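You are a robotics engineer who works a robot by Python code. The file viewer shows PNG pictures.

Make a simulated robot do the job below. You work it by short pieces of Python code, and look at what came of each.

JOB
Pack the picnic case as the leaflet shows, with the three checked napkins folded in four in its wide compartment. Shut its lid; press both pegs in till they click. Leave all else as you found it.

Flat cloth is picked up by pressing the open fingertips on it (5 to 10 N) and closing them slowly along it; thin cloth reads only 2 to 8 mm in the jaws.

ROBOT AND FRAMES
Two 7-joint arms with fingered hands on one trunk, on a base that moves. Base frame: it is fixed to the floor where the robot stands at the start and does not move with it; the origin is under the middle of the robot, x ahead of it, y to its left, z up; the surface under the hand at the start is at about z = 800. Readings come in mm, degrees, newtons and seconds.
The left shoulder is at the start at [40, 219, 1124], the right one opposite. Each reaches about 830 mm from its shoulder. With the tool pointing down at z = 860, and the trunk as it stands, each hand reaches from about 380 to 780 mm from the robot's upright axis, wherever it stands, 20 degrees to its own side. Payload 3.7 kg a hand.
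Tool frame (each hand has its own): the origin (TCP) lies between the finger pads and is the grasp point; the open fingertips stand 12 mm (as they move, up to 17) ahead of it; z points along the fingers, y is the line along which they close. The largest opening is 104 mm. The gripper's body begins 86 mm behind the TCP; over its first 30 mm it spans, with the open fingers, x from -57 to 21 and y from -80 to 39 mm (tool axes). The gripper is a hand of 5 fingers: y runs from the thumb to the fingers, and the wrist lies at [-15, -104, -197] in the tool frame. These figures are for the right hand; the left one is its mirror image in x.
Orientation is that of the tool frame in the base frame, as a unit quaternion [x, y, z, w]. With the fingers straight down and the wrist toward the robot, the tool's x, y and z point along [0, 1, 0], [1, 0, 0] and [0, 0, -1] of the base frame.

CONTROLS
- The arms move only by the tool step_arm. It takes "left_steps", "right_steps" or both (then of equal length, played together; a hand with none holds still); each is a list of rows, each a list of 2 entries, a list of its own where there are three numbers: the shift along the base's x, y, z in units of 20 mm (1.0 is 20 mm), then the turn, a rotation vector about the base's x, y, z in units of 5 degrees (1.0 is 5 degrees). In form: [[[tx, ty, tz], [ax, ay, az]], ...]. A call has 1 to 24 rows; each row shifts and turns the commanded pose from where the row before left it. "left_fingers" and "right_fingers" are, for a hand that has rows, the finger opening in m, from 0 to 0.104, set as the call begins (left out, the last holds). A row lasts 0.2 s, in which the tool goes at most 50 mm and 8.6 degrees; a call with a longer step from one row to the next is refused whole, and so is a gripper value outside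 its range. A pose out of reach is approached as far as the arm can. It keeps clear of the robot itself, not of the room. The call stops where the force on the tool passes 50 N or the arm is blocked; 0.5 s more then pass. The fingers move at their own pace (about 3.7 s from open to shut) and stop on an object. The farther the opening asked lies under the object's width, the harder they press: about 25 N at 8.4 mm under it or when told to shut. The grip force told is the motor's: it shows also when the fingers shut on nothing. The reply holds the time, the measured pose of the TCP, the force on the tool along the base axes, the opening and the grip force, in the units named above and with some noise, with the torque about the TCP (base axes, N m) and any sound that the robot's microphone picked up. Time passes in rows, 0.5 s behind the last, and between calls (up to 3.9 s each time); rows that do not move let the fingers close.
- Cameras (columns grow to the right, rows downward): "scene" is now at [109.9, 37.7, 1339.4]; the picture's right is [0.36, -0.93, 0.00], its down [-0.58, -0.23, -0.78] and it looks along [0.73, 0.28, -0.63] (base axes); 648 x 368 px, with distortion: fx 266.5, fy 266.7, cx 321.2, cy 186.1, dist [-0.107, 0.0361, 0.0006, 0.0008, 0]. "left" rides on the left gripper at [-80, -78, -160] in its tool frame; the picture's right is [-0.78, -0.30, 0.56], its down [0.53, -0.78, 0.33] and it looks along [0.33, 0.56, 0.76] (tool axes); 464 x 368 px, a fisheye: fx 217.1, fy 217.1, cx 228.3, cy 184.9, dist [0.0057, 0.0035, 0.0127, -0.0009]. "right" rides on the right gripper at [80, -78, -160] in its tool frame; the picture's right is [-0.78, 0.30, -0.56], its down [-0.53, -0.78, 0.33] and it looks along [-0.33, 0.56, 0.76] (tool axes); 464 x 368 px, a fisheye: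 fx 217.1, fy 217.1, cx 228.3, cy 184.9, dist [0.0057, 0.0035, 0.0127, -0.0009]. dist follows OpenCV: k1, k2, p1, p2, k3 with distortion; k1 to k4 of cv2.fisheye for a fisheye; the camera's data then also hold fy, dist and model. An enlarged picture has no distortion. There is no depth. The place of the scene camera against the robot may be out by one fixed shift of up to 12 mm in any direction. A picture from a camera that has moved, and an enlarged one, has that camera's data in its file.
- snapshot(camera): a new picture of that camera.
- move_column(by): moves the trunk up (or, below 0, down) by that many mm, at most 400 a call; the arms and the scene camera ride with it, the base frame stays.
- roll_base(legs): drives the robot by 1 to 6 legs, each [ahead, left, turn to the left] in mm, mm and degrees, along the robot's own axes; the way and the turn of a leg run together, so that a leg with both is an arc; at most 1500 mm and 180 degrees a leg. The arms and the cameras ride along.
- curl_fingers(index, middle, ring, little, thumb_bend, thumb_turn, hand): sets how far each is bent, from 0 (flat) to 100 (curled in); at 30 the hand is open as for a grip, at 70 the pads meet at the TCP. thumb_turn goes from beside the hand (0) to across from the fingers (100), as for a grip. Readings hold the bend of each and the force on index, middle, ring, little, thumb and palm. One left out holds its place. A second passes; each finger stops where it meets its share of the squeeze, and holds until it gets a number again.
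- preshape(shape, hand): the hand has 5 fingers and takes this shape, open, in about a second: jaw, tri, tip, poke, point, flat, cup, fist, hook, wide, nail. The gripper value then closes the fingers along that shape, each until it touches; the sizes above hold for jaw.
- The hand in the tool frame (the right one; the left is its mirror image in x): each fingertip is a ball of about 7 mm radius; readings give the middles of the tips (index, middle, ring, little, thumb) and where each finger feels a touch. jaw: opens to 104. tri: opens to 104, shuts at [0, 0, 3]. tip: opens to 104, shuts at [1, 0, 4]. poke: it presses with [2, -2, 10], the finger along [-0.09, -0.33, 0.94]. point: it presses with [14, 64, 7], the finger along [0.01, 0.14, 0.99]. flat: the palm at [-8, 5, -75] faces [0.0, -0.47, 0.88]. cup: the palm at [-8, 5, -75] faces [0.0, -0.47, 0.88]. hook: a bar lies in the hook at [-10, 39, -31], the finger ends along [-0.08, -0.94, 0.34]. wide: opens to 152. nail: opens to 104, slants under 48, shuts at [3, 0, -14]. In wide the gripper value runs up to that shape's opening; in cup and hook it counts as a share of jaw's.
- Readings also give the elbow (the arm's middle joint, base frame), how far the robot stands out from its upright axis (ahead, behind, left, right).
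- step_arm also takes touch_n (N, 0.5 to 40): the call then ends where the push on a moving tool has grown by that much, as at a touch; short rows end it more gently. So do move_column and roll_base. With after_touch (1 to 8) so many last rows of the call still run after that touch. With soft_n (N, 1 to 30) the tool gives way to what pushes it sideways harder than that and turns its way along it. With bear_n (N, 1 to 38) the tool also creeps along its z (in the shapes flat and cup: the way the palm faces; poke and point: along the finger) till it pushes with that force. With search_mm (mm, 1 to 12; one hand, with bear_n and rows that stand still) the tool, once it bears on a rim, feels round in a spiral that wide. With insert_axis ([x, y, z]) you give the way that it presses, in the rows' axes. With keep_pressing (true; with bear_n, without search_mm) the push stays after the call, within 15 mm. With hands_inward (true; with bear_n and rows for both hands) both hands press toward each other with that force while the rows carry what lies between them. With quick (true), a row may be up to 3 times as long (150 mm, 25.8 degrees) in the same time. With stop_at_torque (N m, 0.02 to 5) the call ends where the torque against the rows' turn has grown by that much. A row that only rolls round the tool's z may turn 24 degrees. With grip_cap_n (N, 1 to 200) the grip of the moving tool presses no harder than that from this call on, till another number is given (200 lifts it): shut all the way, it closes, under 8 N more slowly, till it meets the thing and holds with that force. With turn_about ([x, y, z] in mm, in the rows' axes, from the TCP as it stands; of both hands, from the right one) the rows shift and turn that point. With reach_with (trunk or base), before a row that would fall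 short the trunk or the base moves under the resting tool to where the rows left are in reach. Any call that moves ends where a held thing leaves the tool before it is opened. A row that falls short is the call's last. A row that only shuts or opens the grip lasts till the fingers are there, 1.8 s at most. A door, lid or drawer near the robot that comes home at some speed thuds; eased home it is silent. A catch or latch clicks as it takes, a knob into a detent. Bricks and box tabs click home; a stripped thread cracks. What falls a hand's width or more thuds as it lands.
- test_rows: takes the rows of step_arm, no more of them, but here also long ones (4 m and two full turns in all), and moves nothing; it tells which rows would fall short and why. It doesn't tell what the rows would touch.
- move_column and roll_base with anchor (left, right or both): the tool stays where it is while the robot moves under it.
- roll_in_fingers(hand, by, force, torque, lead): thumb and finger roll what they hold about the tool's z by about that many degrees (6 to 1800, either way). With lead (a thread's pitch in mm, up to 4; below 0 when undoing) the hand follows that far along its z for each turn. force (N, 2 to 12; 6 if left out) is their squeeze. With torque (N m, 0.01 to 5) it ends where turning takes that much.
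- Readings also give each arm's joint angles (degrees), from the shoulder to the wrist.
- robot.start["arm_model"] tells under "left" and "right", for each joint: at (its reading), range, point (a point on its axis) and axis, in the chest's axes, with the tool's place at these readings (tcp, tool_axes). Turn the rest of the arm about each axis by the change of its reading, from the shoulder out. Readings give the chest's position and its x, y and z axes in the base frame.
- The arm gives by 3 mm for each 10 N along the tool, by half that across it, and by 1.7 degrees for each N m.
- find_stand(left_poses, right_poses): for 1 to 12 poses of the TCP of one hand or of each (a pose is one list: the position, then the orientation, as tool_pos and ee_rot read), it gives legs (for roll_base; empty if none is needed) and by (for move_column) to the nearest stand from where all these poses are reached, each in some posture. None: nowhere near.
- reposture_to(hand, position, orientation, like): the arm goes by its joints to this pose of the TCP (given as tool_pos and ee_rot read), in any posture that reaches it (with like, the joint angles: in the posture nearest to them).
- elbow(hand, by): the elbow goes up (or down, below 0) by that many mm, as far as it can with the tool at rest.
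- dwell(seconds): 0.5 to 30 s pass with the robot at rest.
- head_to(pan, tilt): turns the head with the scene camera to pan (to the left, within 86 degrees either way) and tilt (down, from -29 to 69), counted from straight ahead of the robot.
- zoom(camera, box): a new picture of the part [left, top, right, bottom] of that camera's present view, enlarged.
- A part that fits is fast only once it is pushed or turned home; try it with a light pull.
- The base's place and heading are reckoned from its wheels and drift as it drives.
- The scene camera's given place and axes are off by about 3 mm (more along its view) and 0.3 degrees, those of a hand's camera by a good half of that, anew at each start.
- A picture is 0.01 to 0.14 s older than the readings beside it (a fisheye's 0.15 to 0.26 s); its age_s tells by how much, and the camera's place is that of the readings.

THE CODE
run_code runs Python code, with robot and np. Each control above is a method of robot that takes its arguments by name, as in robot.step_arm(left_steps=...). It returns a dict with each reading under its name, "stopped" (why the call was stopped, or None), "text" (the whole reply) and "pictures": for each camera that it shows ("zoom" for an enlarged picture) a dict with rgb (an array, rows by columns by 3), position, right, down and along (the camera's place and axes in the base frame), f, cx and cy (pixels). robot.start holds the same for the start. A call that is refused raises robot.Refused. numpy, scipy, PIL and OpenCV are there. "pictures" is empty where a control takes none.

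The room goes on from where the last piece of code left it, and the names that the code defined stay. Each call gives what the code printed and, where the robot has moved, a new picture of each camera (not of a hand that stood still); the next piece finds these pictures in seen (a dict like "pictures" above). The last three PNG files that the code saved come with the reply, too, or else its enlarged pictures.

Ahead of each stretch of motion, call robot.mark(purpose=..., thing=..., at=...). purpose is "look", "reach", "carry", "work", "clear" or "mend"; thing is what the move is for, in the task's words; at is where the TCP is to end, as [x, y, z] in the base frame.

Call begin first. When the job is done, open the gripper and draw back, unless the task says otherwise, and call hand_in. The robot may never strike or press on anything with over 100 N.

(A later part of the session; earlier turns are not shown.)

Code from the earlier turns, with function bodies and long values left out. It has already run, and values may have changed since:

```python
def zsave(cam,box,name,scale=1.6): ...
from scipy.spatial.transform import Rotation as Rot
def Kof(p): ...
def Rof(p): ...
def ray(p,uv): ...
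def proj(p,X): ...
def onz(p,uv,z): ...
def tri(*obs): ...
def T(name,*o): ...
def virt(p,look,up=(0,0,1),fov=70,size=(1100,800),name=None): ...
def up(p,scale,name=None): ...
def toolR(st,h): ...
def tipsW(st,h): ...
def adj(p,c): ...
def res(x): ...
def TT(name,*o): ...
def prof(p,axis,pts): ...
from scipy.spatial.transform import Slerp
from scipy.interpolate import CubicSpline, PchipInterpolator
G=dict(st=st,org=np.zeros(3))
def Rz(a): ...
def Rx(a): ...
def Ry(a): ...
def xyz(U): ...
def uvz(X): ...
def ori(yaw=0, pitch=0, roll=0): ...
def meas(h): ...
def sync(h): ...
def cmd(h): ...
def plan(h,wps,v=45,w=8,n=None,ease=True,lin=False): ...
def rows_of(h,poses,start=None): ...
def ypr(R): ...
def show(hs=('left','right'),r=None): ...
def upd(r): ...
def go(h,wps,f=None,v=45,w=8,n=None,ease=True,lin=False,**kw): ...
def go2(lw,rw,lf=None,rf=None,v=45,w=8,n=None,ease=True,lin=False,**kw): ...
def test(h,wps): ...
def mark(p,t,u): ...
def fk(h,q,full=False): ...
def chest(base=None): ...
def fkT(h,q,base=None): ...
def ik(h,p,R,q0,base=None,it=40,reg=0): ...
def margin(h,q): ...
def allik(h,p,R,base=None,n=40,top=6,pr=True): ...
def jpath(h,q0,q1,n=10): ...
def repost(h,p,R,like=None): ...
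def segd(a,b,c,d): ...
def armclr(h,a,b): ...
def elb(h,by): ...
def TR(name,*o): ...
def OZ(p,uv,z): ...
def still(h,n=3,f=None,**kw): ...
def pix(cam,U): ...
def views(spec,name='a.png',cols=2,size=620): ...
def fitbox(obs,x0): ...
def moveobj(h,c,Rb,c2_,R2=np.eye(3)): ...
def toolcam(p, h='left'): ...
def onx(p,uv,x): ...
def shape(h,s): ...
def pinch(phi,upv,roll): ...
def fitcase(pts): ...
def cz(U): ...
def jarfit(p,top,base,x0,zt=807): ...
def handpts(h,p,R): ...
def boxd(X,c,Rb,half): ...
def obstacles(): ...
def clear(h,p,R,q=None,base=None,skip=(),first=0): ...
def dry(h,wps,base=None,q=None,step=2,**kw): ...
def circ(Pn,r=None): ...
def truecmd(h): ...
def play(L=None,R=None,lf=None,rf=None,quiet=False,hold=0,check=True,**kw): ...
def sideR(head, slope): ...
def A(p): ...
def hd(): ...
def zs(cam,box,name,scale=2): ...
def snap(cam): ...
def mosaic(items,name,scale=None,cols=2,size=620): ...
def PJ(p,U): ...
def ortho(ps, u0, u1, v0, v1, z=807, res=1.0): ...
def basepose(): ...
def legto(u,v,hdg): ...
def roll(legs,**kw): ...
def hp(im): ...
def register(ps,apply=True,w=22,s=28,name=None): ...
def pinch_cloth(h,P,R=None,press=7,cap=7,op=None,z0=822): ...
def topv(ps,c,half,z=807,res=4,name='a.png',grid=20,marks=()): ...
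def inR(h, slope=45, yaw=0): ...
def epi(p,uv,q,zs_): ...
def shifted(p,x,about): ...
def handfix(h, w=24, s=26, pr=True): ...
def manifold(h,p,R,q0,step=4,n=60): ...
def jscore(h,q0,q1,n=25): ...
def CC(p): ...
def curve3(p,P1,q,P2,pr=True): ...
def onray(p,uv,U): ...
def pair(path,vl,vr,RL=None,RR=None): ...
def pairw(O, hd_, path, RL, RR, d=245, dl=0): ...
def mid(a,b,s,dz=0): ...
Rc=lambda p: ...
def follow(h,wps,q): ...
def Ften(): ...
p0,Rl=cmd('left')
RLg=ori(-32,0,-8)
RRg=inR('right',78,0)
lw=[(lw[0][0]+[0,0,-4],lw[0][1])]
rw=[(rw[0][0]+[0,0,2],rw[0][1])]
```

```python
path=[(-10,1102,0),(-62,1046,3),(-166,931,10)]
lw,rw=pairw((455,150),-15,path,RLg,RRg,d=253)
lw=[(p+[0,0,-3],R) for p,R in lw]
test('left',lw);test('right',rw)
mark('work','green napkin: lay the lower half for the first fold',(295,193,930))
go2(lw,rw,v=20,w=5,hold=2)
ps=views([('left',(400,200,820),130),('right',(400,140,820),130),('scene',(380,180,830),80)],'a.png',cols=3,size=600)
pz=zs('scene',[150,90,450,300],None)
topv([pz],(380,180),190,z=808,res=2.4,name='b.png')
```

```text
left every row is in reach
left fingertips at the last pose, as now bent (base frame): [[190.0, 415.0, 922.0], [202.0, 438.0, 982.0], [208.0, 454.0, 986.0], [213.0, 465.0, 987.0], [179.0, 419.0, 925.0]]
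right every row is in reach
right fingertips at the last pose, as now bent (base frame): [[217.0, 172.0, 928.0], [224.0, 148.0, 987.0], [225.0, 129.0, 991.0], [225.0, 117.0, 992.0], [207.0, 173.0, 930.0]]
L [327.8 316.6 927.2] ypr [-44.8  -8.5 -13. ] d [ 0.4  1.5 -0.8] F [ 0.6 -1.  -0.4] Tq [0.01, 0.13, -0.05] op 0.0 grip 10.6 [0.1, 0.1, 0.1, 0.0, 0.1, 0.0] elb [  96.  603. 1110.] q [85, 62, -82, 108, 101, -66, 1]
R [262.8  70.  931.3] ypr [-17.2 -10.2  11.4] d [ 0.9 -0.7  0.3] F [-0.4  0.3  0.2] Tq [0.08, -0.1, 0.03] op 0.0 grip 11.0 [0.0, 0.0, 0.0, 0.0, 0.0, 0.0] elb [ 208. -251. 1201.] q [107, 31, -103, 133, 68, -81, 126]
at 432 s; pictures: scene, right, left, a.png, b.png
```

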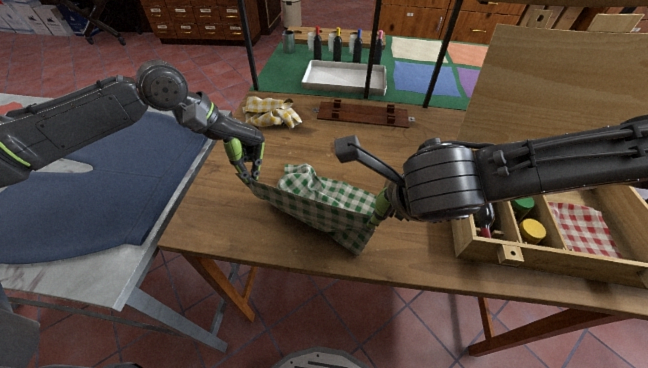

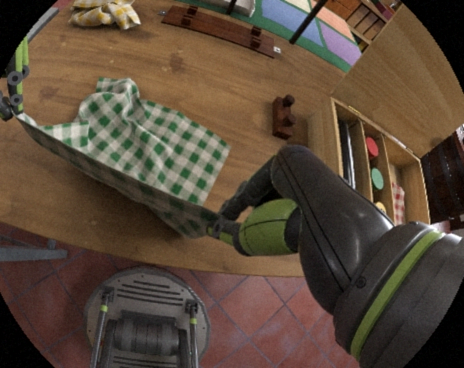

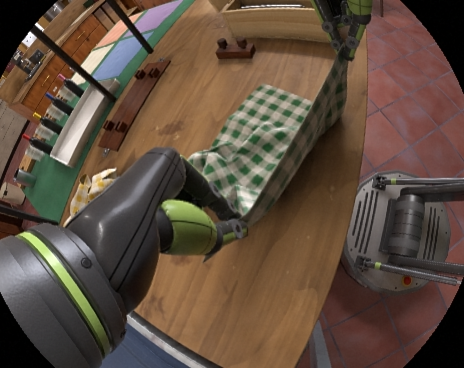

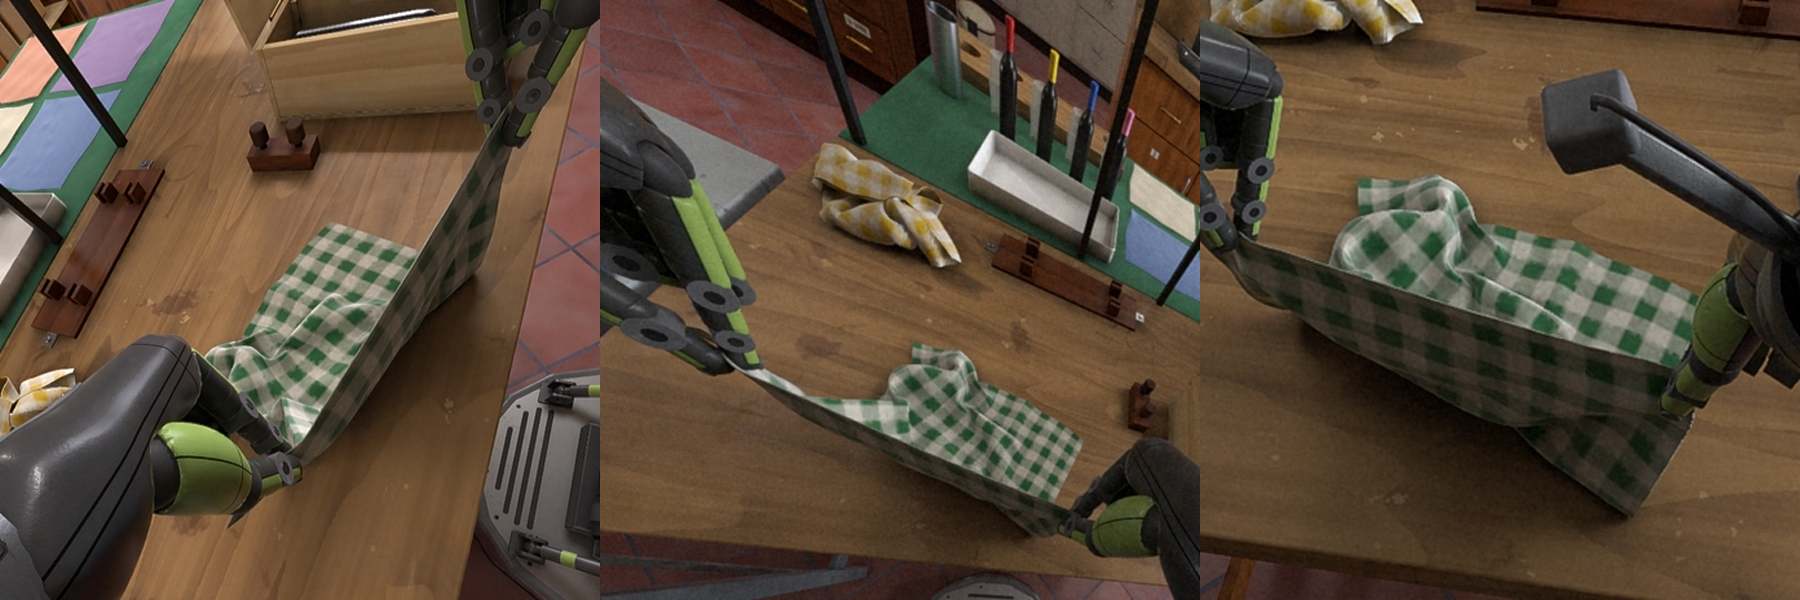

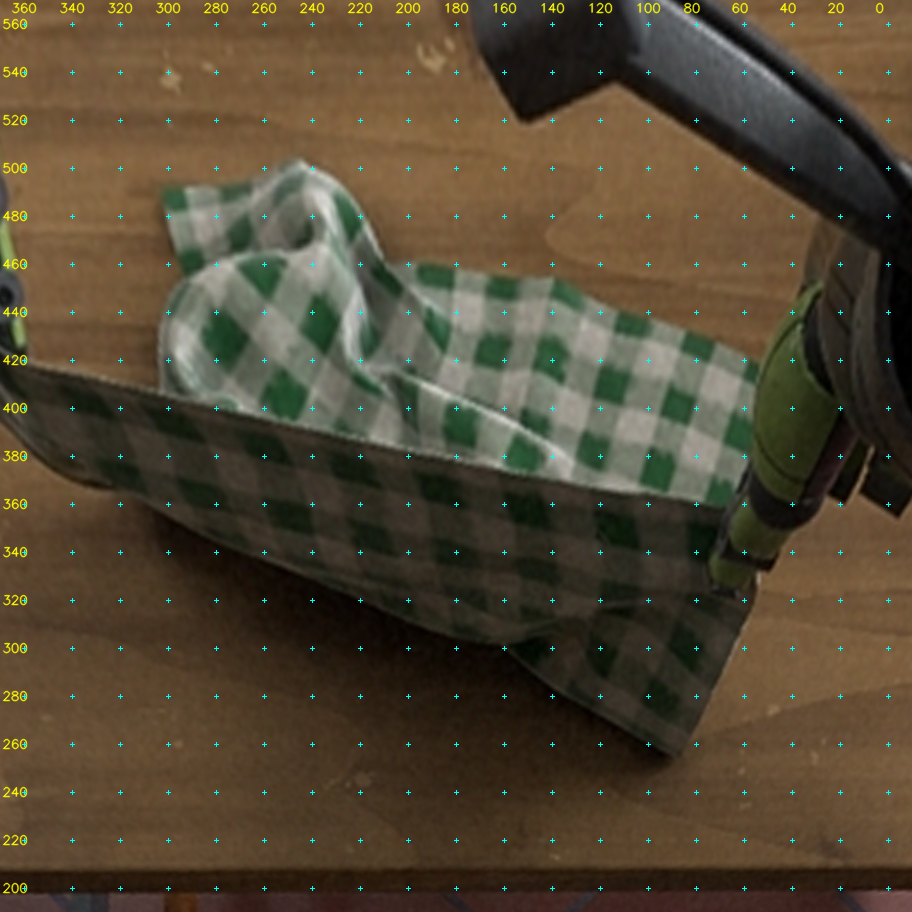

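```python
lw=[((370,300,1020),inR('left',70,-30)),((395,260,1040),inR('left',45,-18)),((400,190,1000),inR('left',18,-12))]
rw=[((330,70,1060),inR('right',80,-8)),((385,85,1190),inR('right',92,0)),((400,118,1236),inR('right',105,8))]
a=plan('left',lw,30,7,20);b=plan('right',rw,30,7,20); print([round(np.linalg.norm(x[0]-y[0])) for x,y in zip(a,b)])
# keep the pinches at most 248 apart by pulling the left toward the right where needed
def limit(a,b,dmax):
    out=[]
    for (p,R),(q,_) in zip(a,b):
        d=np.linalg.norm(p-q); out.append((q+(p-q)*min(1,dmax/d),R))
    return out
a=limit(a,b,248); print([x[0].round().tolist() for x in a[::3]])
t=robot.test_rows(left_steps=rows_of('left',a),right_steps=rows_of('right',b)); print(t['text'][:400])
```

```text
[252, 251, 249, 247, 243, 239, 235, 230, 226, 221, 217, 213, 211, 211, 214, 219, 225, 234, 242, 247]
[[330.0, 310.0, 936.0], [351.0, 310.0, 985.0], [372.0, 298.0, 1022.0], [387.0, 281.0, 1035.0], [395.0, 258.0, 1040.0], [399.0, 228.0, 1028.0], [400.0, 195.0, 1004.0]]
every row is in reach
left fingertips at the last pose, as now bent (base frame): [[307.0, 325.0, 1000.0], [288.0, 388.0, 1009.0], [284.0, 399.0, 996.0], [282.0, 406.0, 986.0], [295.0, 324.0, 1002.0]]
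right fingertips at the last pose, as now bent (base frame): [[329.0, 264.0, 1232.0], [321.0, 266.0, 1296.0], [326.0, 253.0, 1307.0], [330.0, 242.0, 1314.0], [320.0, 262.0, 1231.0]]
at 432 s; pictures: scene
```

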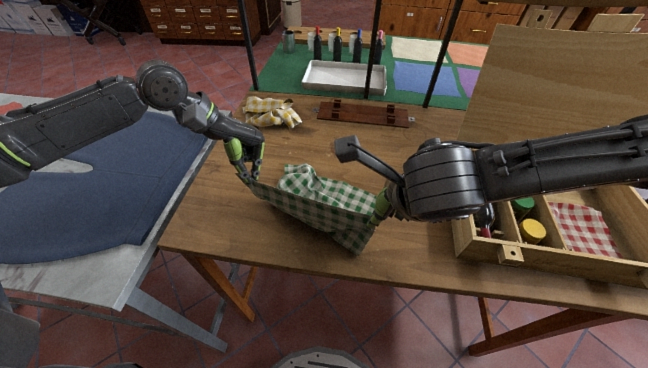

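```python
lw=[((370,305,1060),inR('left',72,-32)),((395,295,1120),inR('left',60,-24)),((400,262,1075),inR('left',38,-18)),((400,190,1000),inR('left',18,-12))]
rw=[((330,65,1070),inR('right',80,-8)),((385,60,1160),inR('right',86,0)),((398,85,1215),inR('right',96,4)),((400,118,1236),inR('right',105,8))]
def sync_paths(lw,rw,ns):
    # both hands pass their k-th waypoints together
    out=[]
    for h,w in (('left',lw),('right',rw)):
        p0,R0=cmd(h); Ps=np.array([p0]+[np.array(x[0],float) for x in w]); Q=Rot.from_matrix(np.array([R0]+[x[1] for x in w]))
        t=np.r_[0,np.cumsum(ns)]; N=int(t[-1]); wt=np.ones(N+1); wt[0]=.45; wt[-1]=.35; ti=np.clip(np.cumsum(wt)/wt.sum()*N,0,N)
        out.append(list(zip(PchipInterpolator(t,Ps)(ti),Slerp(t,Q)(ti).as_matrix())))
    return out
a,b=sync_paths(lw,rw,[6,4,4,5]); a=limit(a,b,249); print([round(np.linalg.norm(x[0]-y[0])) for x,y in zip(a,b)])
mark('mend','green napkin: hang it from one corner to retake the other',(400,190,1000))
play(a,b,hold=3)
ps=views([('scene',(400,150,1020),100),('left',(400,170,980),90),('scene',(400,190,975),35)],'a.png',cols=3,size=640)
```

```text
[249, 249, 249, 248, 246, 244, 243, 241, 240, 239, 237, 232, 228, 226, 225, 226, 230, 236, 244, 247]
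L [400.7 192.1 998.9] ypr [ -9.5  -2.1 -71.8] d [ 0.7  2.1 -1.1] F [ 1.   0.  -1.4] Tq [-0.2, -0.02, -0.14] op 0.0 grip 11.4 [0.1, 0.1, 0.0, 0.0, 0.1, 0.0] elb [ 108.  586. 1052.] q [66, 56, -72, 102, 128, -25, 25]
R [ 400.8  117.8 1236.5] ypr [  8.2   0.1 -15. ] d [ 0.8 -0.2  0.5] F [ 0.2 -0.4 -0.8] Tq [0.05, -0.01, 0.03] op 0.0 grip 10.9 [0.0, 0.0, 0.0, 0.0, 0.0, 0.1] elb [ 173. -114. 1335.] q [132, 5, -91, 68, 89, -96, 47]
at 436 s; pictures: scene, right, left, a.png
```

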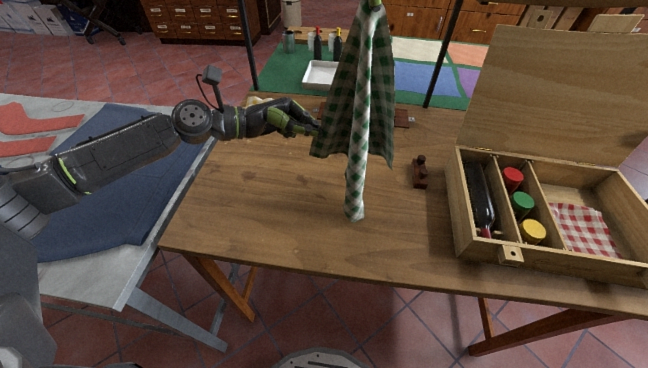

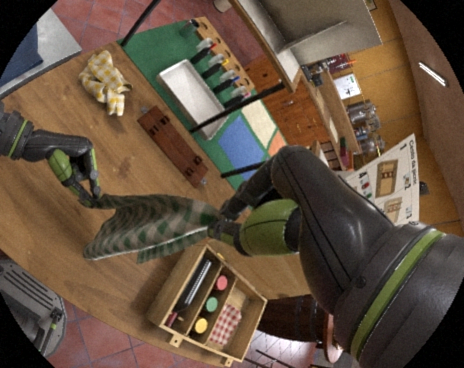

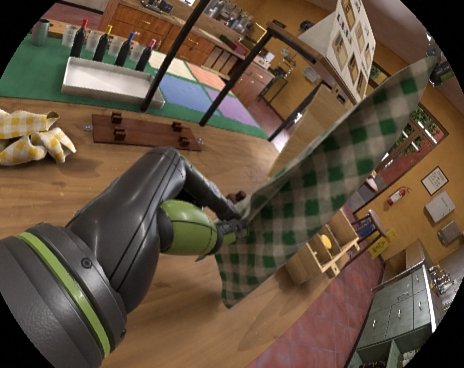

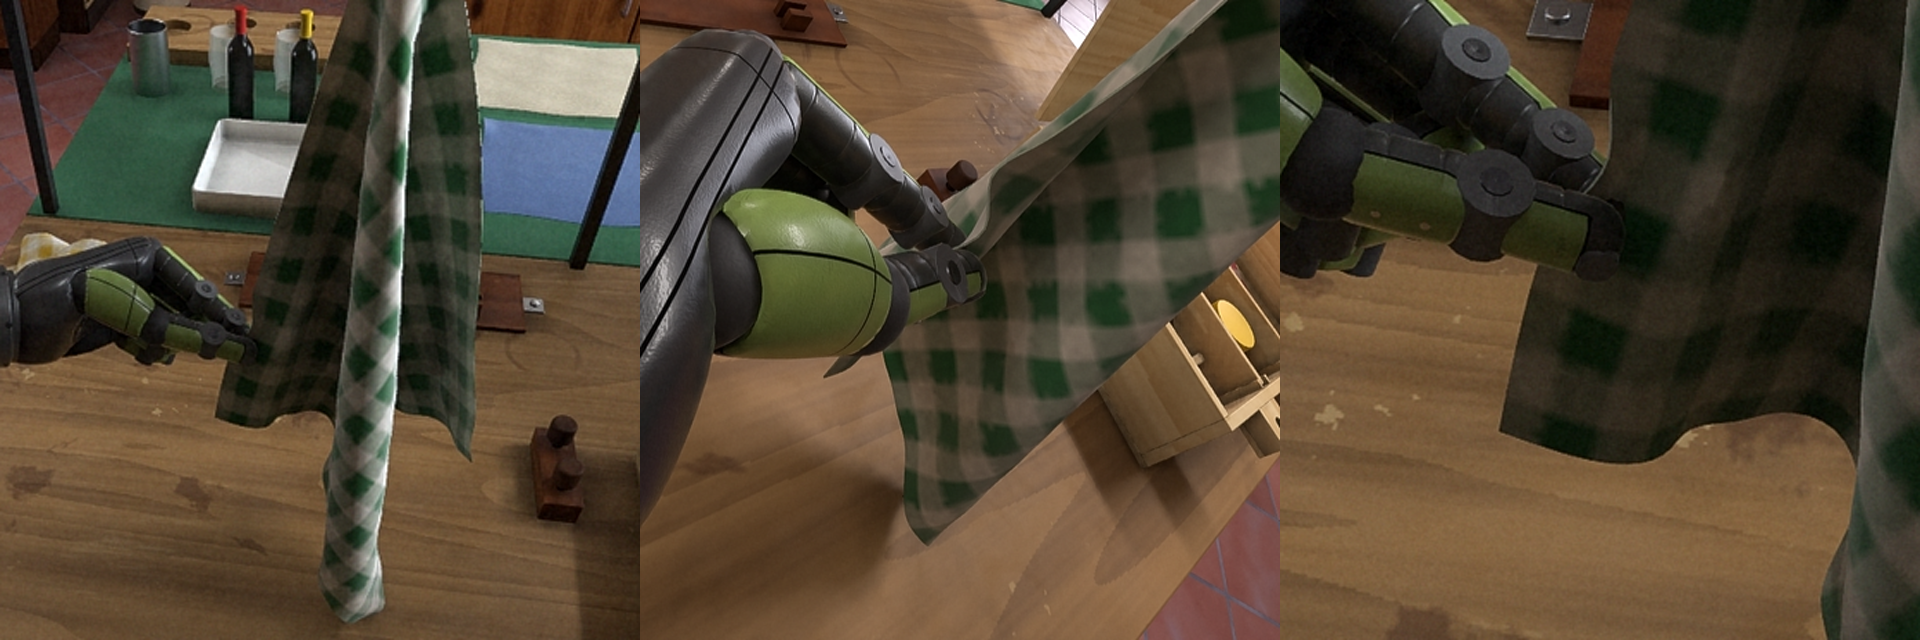

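```python
mark('mend','green napkin: take its true corner',(400,200,962))
p0,Rl=cmd('left')
still('left',4,f=22,quiet=True)
go('left',[(p0-Rl[:,2]*10+[0,0,-6],Rl),(p0-Rl[:,2]*28+[0,0,-34],Rl)],v=8,hold=3)
fl=handfix('left')
ps=views([('scene',(400,190,965),35),('left',(400,190,965),45),('right',(400,190,965),40)],'a.png',cols=3,size=640)
```

```text
L [405.9 218.3 974.2] ypr [ -9.5  -2.1 -71.8] d [ 0.4  2.3 -0.5] F [ 1.  -0.1 -1.4] Tq [-0.19, -0.01, -0.13] op 22.9 grip 0.1 [0.0, 0.0, 0.0, 0.0, 0.0, 0.0] elb [  96.  588. 1034.] q [59, 57, -67, 98, 133, -29, 16]
left marks 8 shift [-2.6  1.9  6.7] turn [ 0.3 -0.2 -0.1] res [ 1.   4.4  0.7  0.1  0.5  3.8  0.1 11.5]
at 440 s; pictures: scene, left, a.png
```

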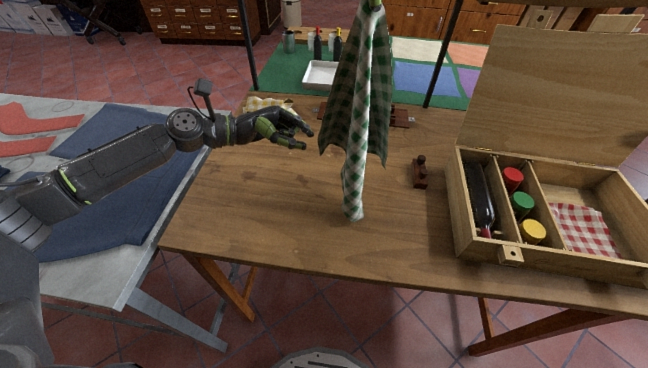

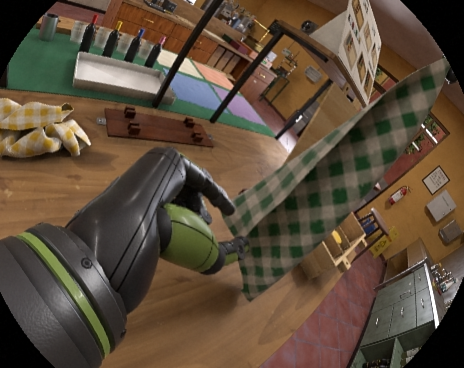

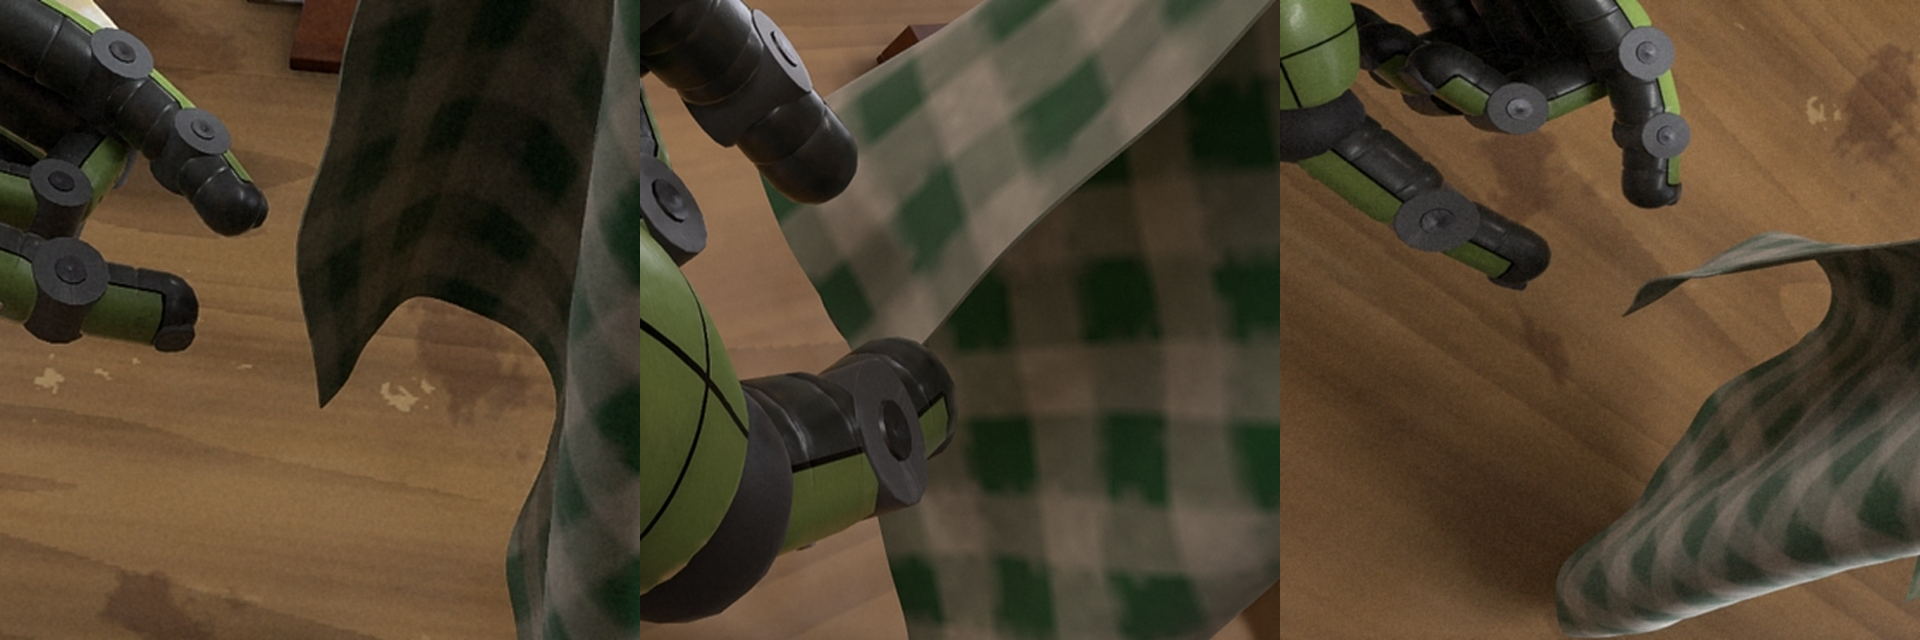

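```python
fx=handfix('right'); pr_=shifted(ps[2],*fx); pl_=shifted(ps[1],*fl)
I_=TR('idx',(ps[0],(236,207)),(pr_,(1650,182))); T_=TR('thumb',(ps[0],(168,300)),(pr_,(1522,255)))
TR('idx',(ps[0],(236,207)),(pl_,(812,158)))
E=TR('E',(ps[0],(321,408)),(pr_,(1622,316)))
print('e1'); e1=curve3(pl_,[(930,338),(970,292),(1020,238),(1080,187),(1150,124)],ps[0],[(321,408),(312,350),(297,270),(302,220),(325,160),(338,80),(355,0)])
print('e2'); e2=curve3(pl_,[(850,346),(820,295),(785,240),(762,180)],ps[0],[(321,408),(345,383),(365,345),(390,312),(412,296),(450,303)])
TR('sq',(ps[0],(342,258)),(pl_,(932,215)))
TR('sqe',(ps[0],(362,328)),(pl_,(843,295)))
m=meas('left'); print([ (m[0]+m[1]@np.array(G['st']['left_fingertips'][i])).round(1) for i in (0,4)])
```

```text
right marks 12 shift [ 0.6 -1.8 -7.4] turn [-0.2  0.3 -0.6] res [ 0.4  0.5  0.2  0.2 17.4 18.6  0.3  0.4  0.7  1.6  0.9 13.9]
idx [422.9 214.2 976.3] [0.4 0.4]
thumb [385.2 221.4 980.6] [0.3 0.3]
idx [420.1 213.3 978.8] [0.1 0.1]
E [394.7 189.7 944.8] [0.5 0.5]
e1
   (930, 338) [394.  192.3 964.5] 0.1 
   (970, 292) [395.3 194.5 977.6] 0.0 
   (1020, 238) [396.9 195.  990.7] 0.0 
   (1080, 187) [ 397.9  192.6 1002.2] 0.1 
   (1150, 124) [ 399.5  189.3 1015. ] 0.1 
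e2
   (850, 346) [402.4 187.1 943.8] 0.0 
   (820, 295) [413.1 185.4 941.2] 0.1 
   (785, 240) [425.7 183.8 938.1] 0.0 
   (762, 180) [439.  180.2 936.2] 0.0 
sq [410.6 188.3 974.3] [0.8 0.8]
sqe [412.4 185.3 949.5] [3.5 3.5]
[array([422.9, 211.5, 972.5]), array([386.6, 218.9, 972.8])]
at 440 s; pictures: none, as the robot has not moved
```

```python
pR,RR_=cmd('right'); qR=np.array(G['st']['right_joint angles']); qL=np.array(G['st']['left_joint angles'])
Pp=np.array([408,189,958.]); axis=pR+np.array([0.6,-1.8,0])
for psi in (0,-20,-35):
    c=axis+Rz(psi)@(Pp-axis); yw=72+psi
    q,e,m=follow('right',[(pR,Rz(psi)@RR_)],qR); q2,e2,m2=follow('left',[(c,inR('left',15,yw))],qL)
    print(psi,q.round(),e,m,c.round(),q2.round(),e2,m2)
```

```text
0 [132.   5. -91.  67.  89. -96.  47.] 0 19 [408. 189. 958.] [ 33.  16. -60. 120. 140. 100. -36.] 0 0
-20 [ 133.   -3.  -96.   56.   90. -106.   59.] 0 9 [432. 182. 958.] [ 32.  27. -52. 122. 157.  75. -39.] 0 0
-35 [ 132.  -11.  -99.   44.   90. -113.   65.] 0 2 [448. 172. 958.] [  82.   43. -109.  118.  164.   62.    6.] 9 0
at 440 s; pictures: none, as the robot has not moved
```

```python
for P0,psi,sR in (((400,118,1236),0,105),((400,60,1236),-25,90),((440,60,1236),-25,90),((440,100,1236),-40,80)):
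    q,e,m=follow('right',[(P0,inR('right',sR,8+psi))],qR); c=np.array(P0)+Rz(psi)@(Pp-axis)
    print(P0,psi,sR,q.round(),e,m)
    for sl in (25,40,55):
        q2,e2,m2=follow('left',[(c,inR('left',sl,62+psi))],qL); print('    ',sl,c.round(),q2.round(),e2,m2)
```

```text
(400, 118, 1236) 0 105 [132.   5. -91.  67.  89. -96.  47.] 0 19
     25 [407. 191. 958.] [  4. -22. -20. 126. 138.  66. -94.] 0 0
     40 [407. 191. 958.] [ 132.   17. -147.  136.  164.   68.   52.] 263 0
     55 [407. 191. 958.] [  83.   25.  -84.  116.   37. -112.  152.] 0 3
(400, 60, 1236) -25 90 [ 132.   15.  -92.   75.   91. -100.   74.] 0 15
     25 [437. 123. 958.] [  12.  -23.  -13.  120.  164.   66. -117.] 99 0
     40 [437. 123. 958.] [ 68.  29. -75. 116.  18. -82. 135.] 0 25
     55 [437. 123. 958.] [ 90.  25. -92. 109.  40. -84. 137.] 0 28
(440, 60, 1236) -25 90 [130.  11. -94.  65.  89. -97.  67.] 0 18
     25 [477. 123. 958.] [ 114.   16. -147.  108.  164.   55.   43.] 54 0
     40 [477. 123. 958.] [ 121.   15. -147.  106.  164.   39.   39.] 98 0
     55 [477. 123. 958.] [ 91.  23. -94. 100.  42. -77. 133.] 0 33
(440, 100, 1236) -40 80 [130.   6. -94.  63.  88. -98.  88.] 0 17
     25 [492. 151. 958.] [ 115.   25. -144.  104.  164.   37.   36.] 0 0
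     40 [492. 151. 958.] [ 77.  38. -83. 103.  34. -50. 120.] 0 35
     55 [492. 151. 958.] [  97.   32. -102.   99.   49.  -54.  118.] 0 36
at 440 s; pictures: none, as the robot has not moved
```

```python
Rl=inR('left',42,30); tg=np.array([409.8,186,952.6])-4*Rl[:,2]
wp=[((388,228,975),inR('left',36,5)),((371,202,960),Rl),(tg,Rl)]
q=dry('left',wp,step=2); print(q.round()); test('left',wp)
go('left',wp,v=12,w=6,f=22,hold=2)
ps=views([('scene',(405,190,958),30),('left',(405,190,958),45),('right',(405,190,958),35)],'a.png',cols=3,size=640)
```

```text
[403. 220. 975.] e 0 m 35 {}
[393. 227. 975.] e 0 m 30 {}
[381. 224. 972.] e 0 m 18 {}
[371. 204. 961.] e 0 m 10 {}
[408. 189. 955.] e 0 m 18 {}
[ 80.  48. -88. 126.  26. -67. 137.]
left every row is in reach
left fingertips at the last pose, as now bent (base frame): [[322.0, 344.0, 952.0], [274.0, 354.0, 979.0], [259.0, 362.0, 973.0], [248.0, 369.0, 970.0], [298.0, 315.0, 952.0]]
L [408.5 190.3 954.9] ypr [ 30.7  -0.6 -47.8] d [ 0.2  1.8 -0.4] F [-0.4  0.3 -0.6] Tq [-0.05, -0.08, -0.01] op 22.7 grip 0.1 [0.1, 0.0, 0.1, 0.0, 0.0, 0.0] elb [ 156.  553. 1083.] q [80, 47, -88, 126, 27, -68, 137]
at 444 s; pictures: scene, left, a.png
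```

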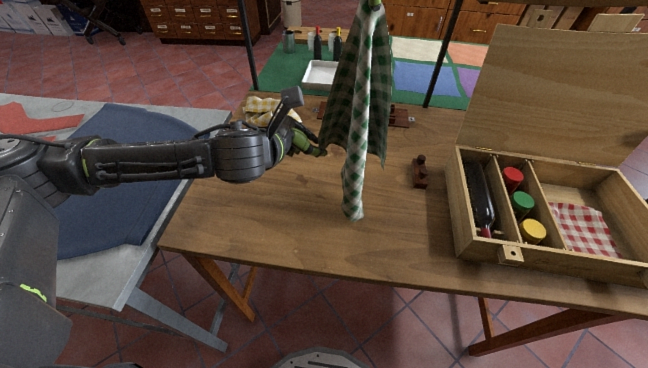

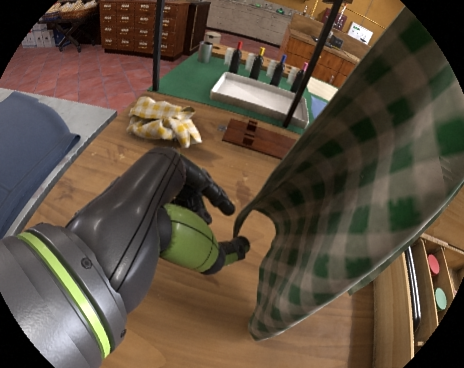

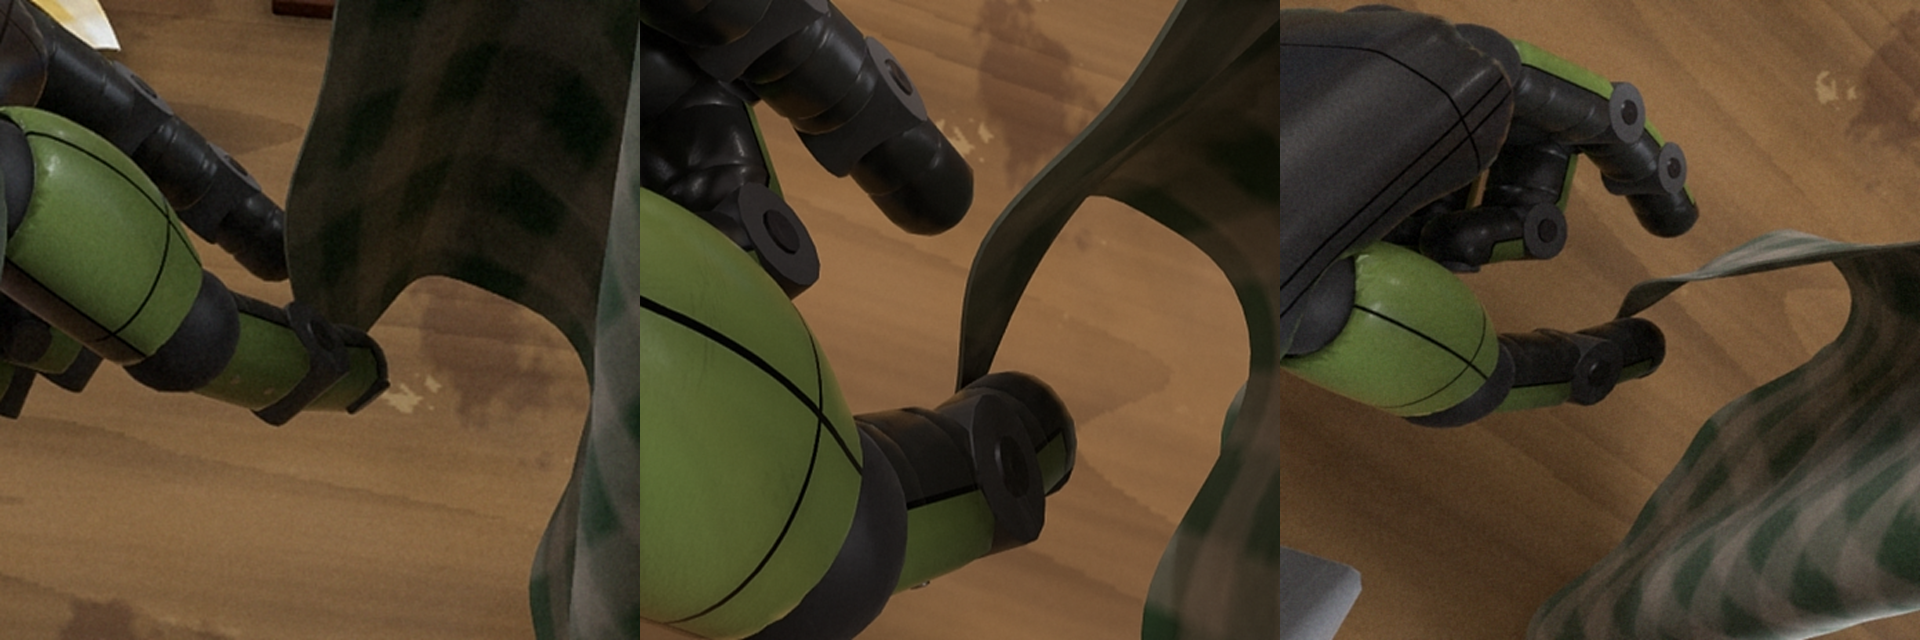

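```python
still('left',6,f=0,grip_cap_n=11)
print(G['st']['left_fingertips'])
ps=views([('scene',(405,190,958),30),('left',(405,190,958),45),('right',(405,190,958),35)],'a.png',cols=3,size=640)
```

```text
L [408.4 190.5 954.8] ypr [ 30.7  -0.6 -47.8] d [ 0.1  1.9 -0.5] F [-0.3  0.2 -0.6] Tq [-0.04, -0.08, 0.0] op 0.0 grip 11.4 [0.1, 0.1, 0.1, 0.1, 0.1, 0.0] elb [ 156.  553. 1083.] q [80, 47, -88, 126, 27, -68, 137]
[[-2.4, 4.9, 4.4], [8.1, -2.9, -58.1], [25.1, -4.9, -65.0], [37.0, -6.3, -69.5], [1.6, -7.2, 4.7]]
at 446 s; pictures: scene, left, a.png
```

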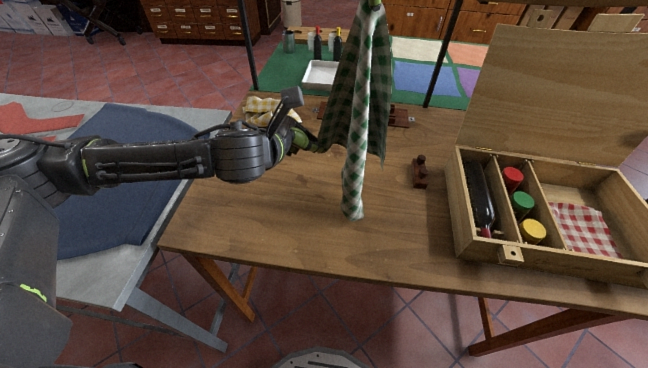

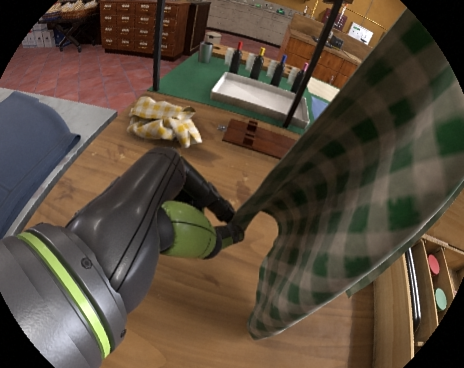

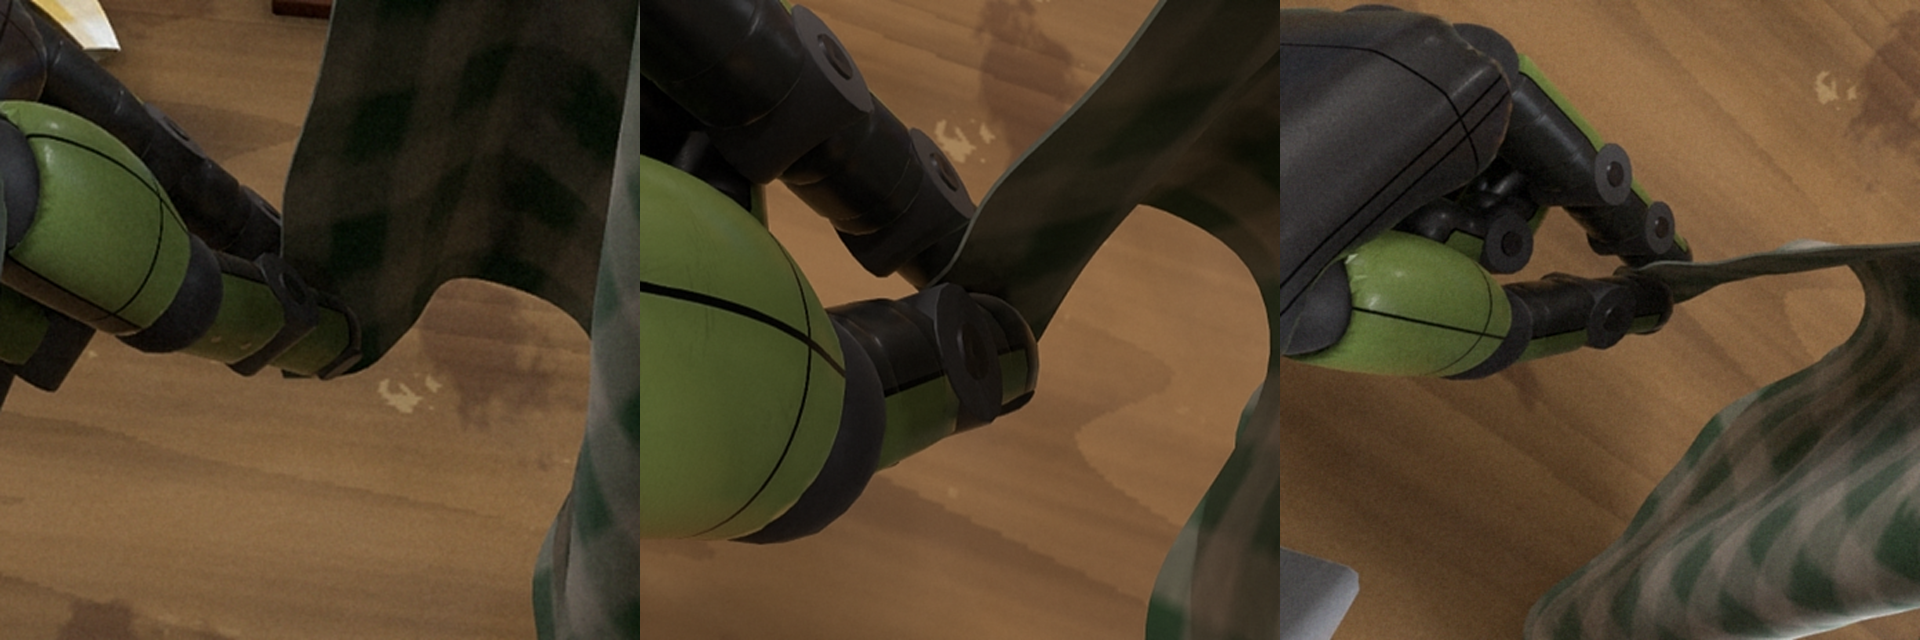

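```python
RLg=inR('left',80,0); RRg=inR('right',78,0)
lw1,rw1=pairw((455,165),-15,[(0,1125,0)],RLg,RRg,d=281)
lw=[((435,262,1005),inR('left',55,15)),((470,296,1070),inR('left',68,0)),(lw1[0][0]+[0,0,-6],lw1[0][1])]
rw=[((405,85,1215),inR('right',96,2)),((412,50,1175),inR('right',87,-7)),(rw1[0][0]+[0,0,2],rw1[0][1])]
a,b=sync_paths(lw,rw,[5,5,5]); print([round(np.linalg.norm(x[0]-y[0])) for x,y in zip(a,b)])
mark('work','green napkin: spread it between both hands',(455,165,1125))
play(a,b,hold=4)
ps=views([('scene',(455,170,990),105),('left',(455,230,980),100),('right',(455,180,980),100)],'a.png',cols=3,size=640)
```

```text
[288, 284, 281, 279, 277, 275, 274, 273, 273, 274, 274, 274, 276, 278, 280, 281]
L [ 492.4  302.4 1118.3] ypr [-14.4   0.   -9.5] d [ 1.1  1.7 -0.7] F [ 0.2  0.2 -0.6] Tq [-0.05, 0.01, -0.02] op 0.0 grip 11.1 [0.0, 0.1, 0.0, 0.0, 0.1, 0.0] elb [ 171.  524. 1207.] q [109, 40, -85, 76, 93, -73, 26]
R [ 418.4   28.5 1127.5] ypr [-15.    0.2  12. ] d [-0.2 -0.8  0.5] F [-0.7 -0.2 -0.1] Tq [0.04, -0.12, 0.04] op 0.0 grip 10.8 [0.0, 0.1, 0.0, 0.0, 0.1, 0.0] elb [ 176. -260. 1265.] q [121, 33, -94, 99, 82, -83, 86]
at 451 s; pictures: scene, right, left, a.png
```

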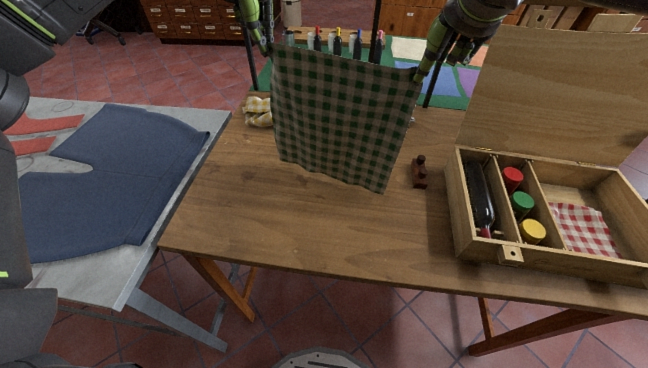

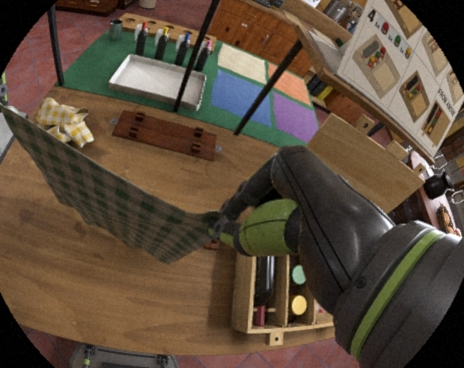

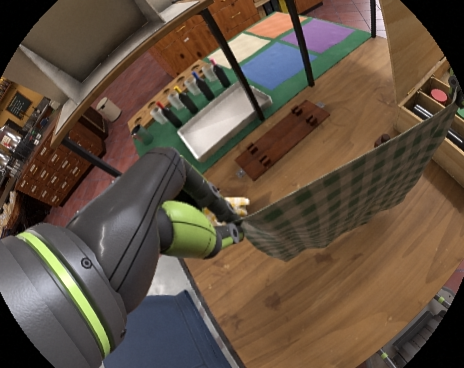

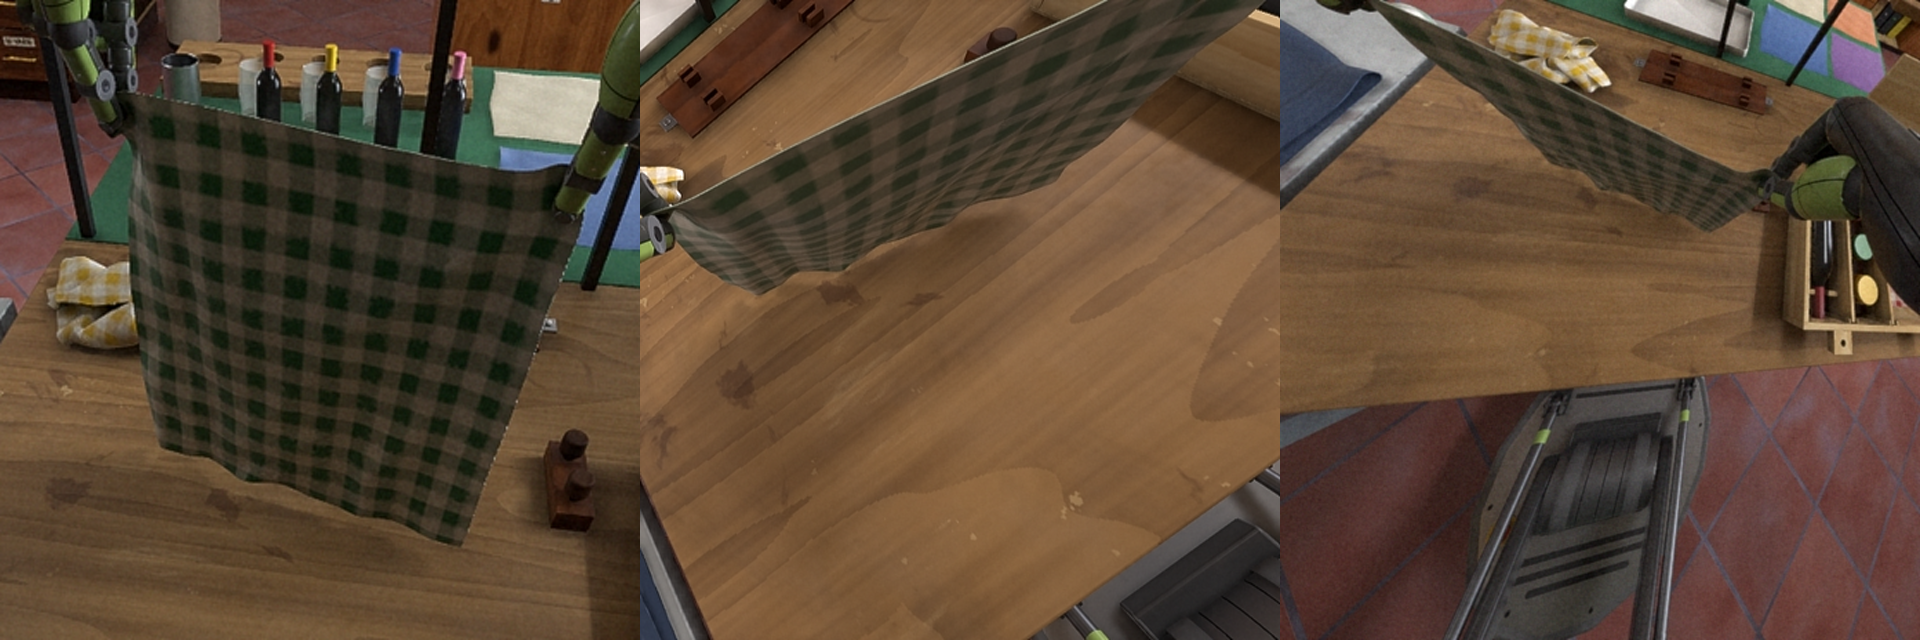

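```python
path=[(-12,1103,0),(-70,1048,3),(-168,931,10)]
lw,rw=pairw((455,165),-15,path,RLg,RRg,d=282)
lw=[(p+[0,0,-7],R) for p,R in lw]
mark('work','green napkin: lay the lower half for the first fold',(293,208,930))
go2(lw,rw,v=20,w=5,hold=2)
ps=views([('left',(400,200,820),130),('right',(400,140,820),130),('scene',(380,180,830),80)],'a.png',cols=3,size=600)
pz=zs('scene',[150,90,450,300],None)
topv([pz],(380,190),190,z=808,res=2.4,name='b.png')
```

```text
L [329.3 346.6 923.8] ypr [-12.7 -10.   -9.5] d [ 0.1  1.9 -0.2] F [ 0.7  0.2 -0.5] Tq [-0.05, 0.09, -0.04] op 0.0 grip 10.9 [0.1, 0.0, 0.0, 0.1, 0.0, 0.0] elb [  67.  619. 1135.] q [96, 68, -95, 118, 82, -62, 42]
R [256.4  71.8 932.2] ypr [-17.2 -10.   11.8] d [ 0.2 -0.5  1.2] F [-0.7 -0.6  0.2] Tq [0.07, -0.1, 0.04] op 0.0 grip 10.9 [0.0, 0.0, 0.0, 0.0, 0.0, 0.0] elb [ 208. -248. 1203.] q [108, 30, -103, 134, 69, -81, 127]
at 455 s; pictures: scene, right, left, a.png, b.png
```

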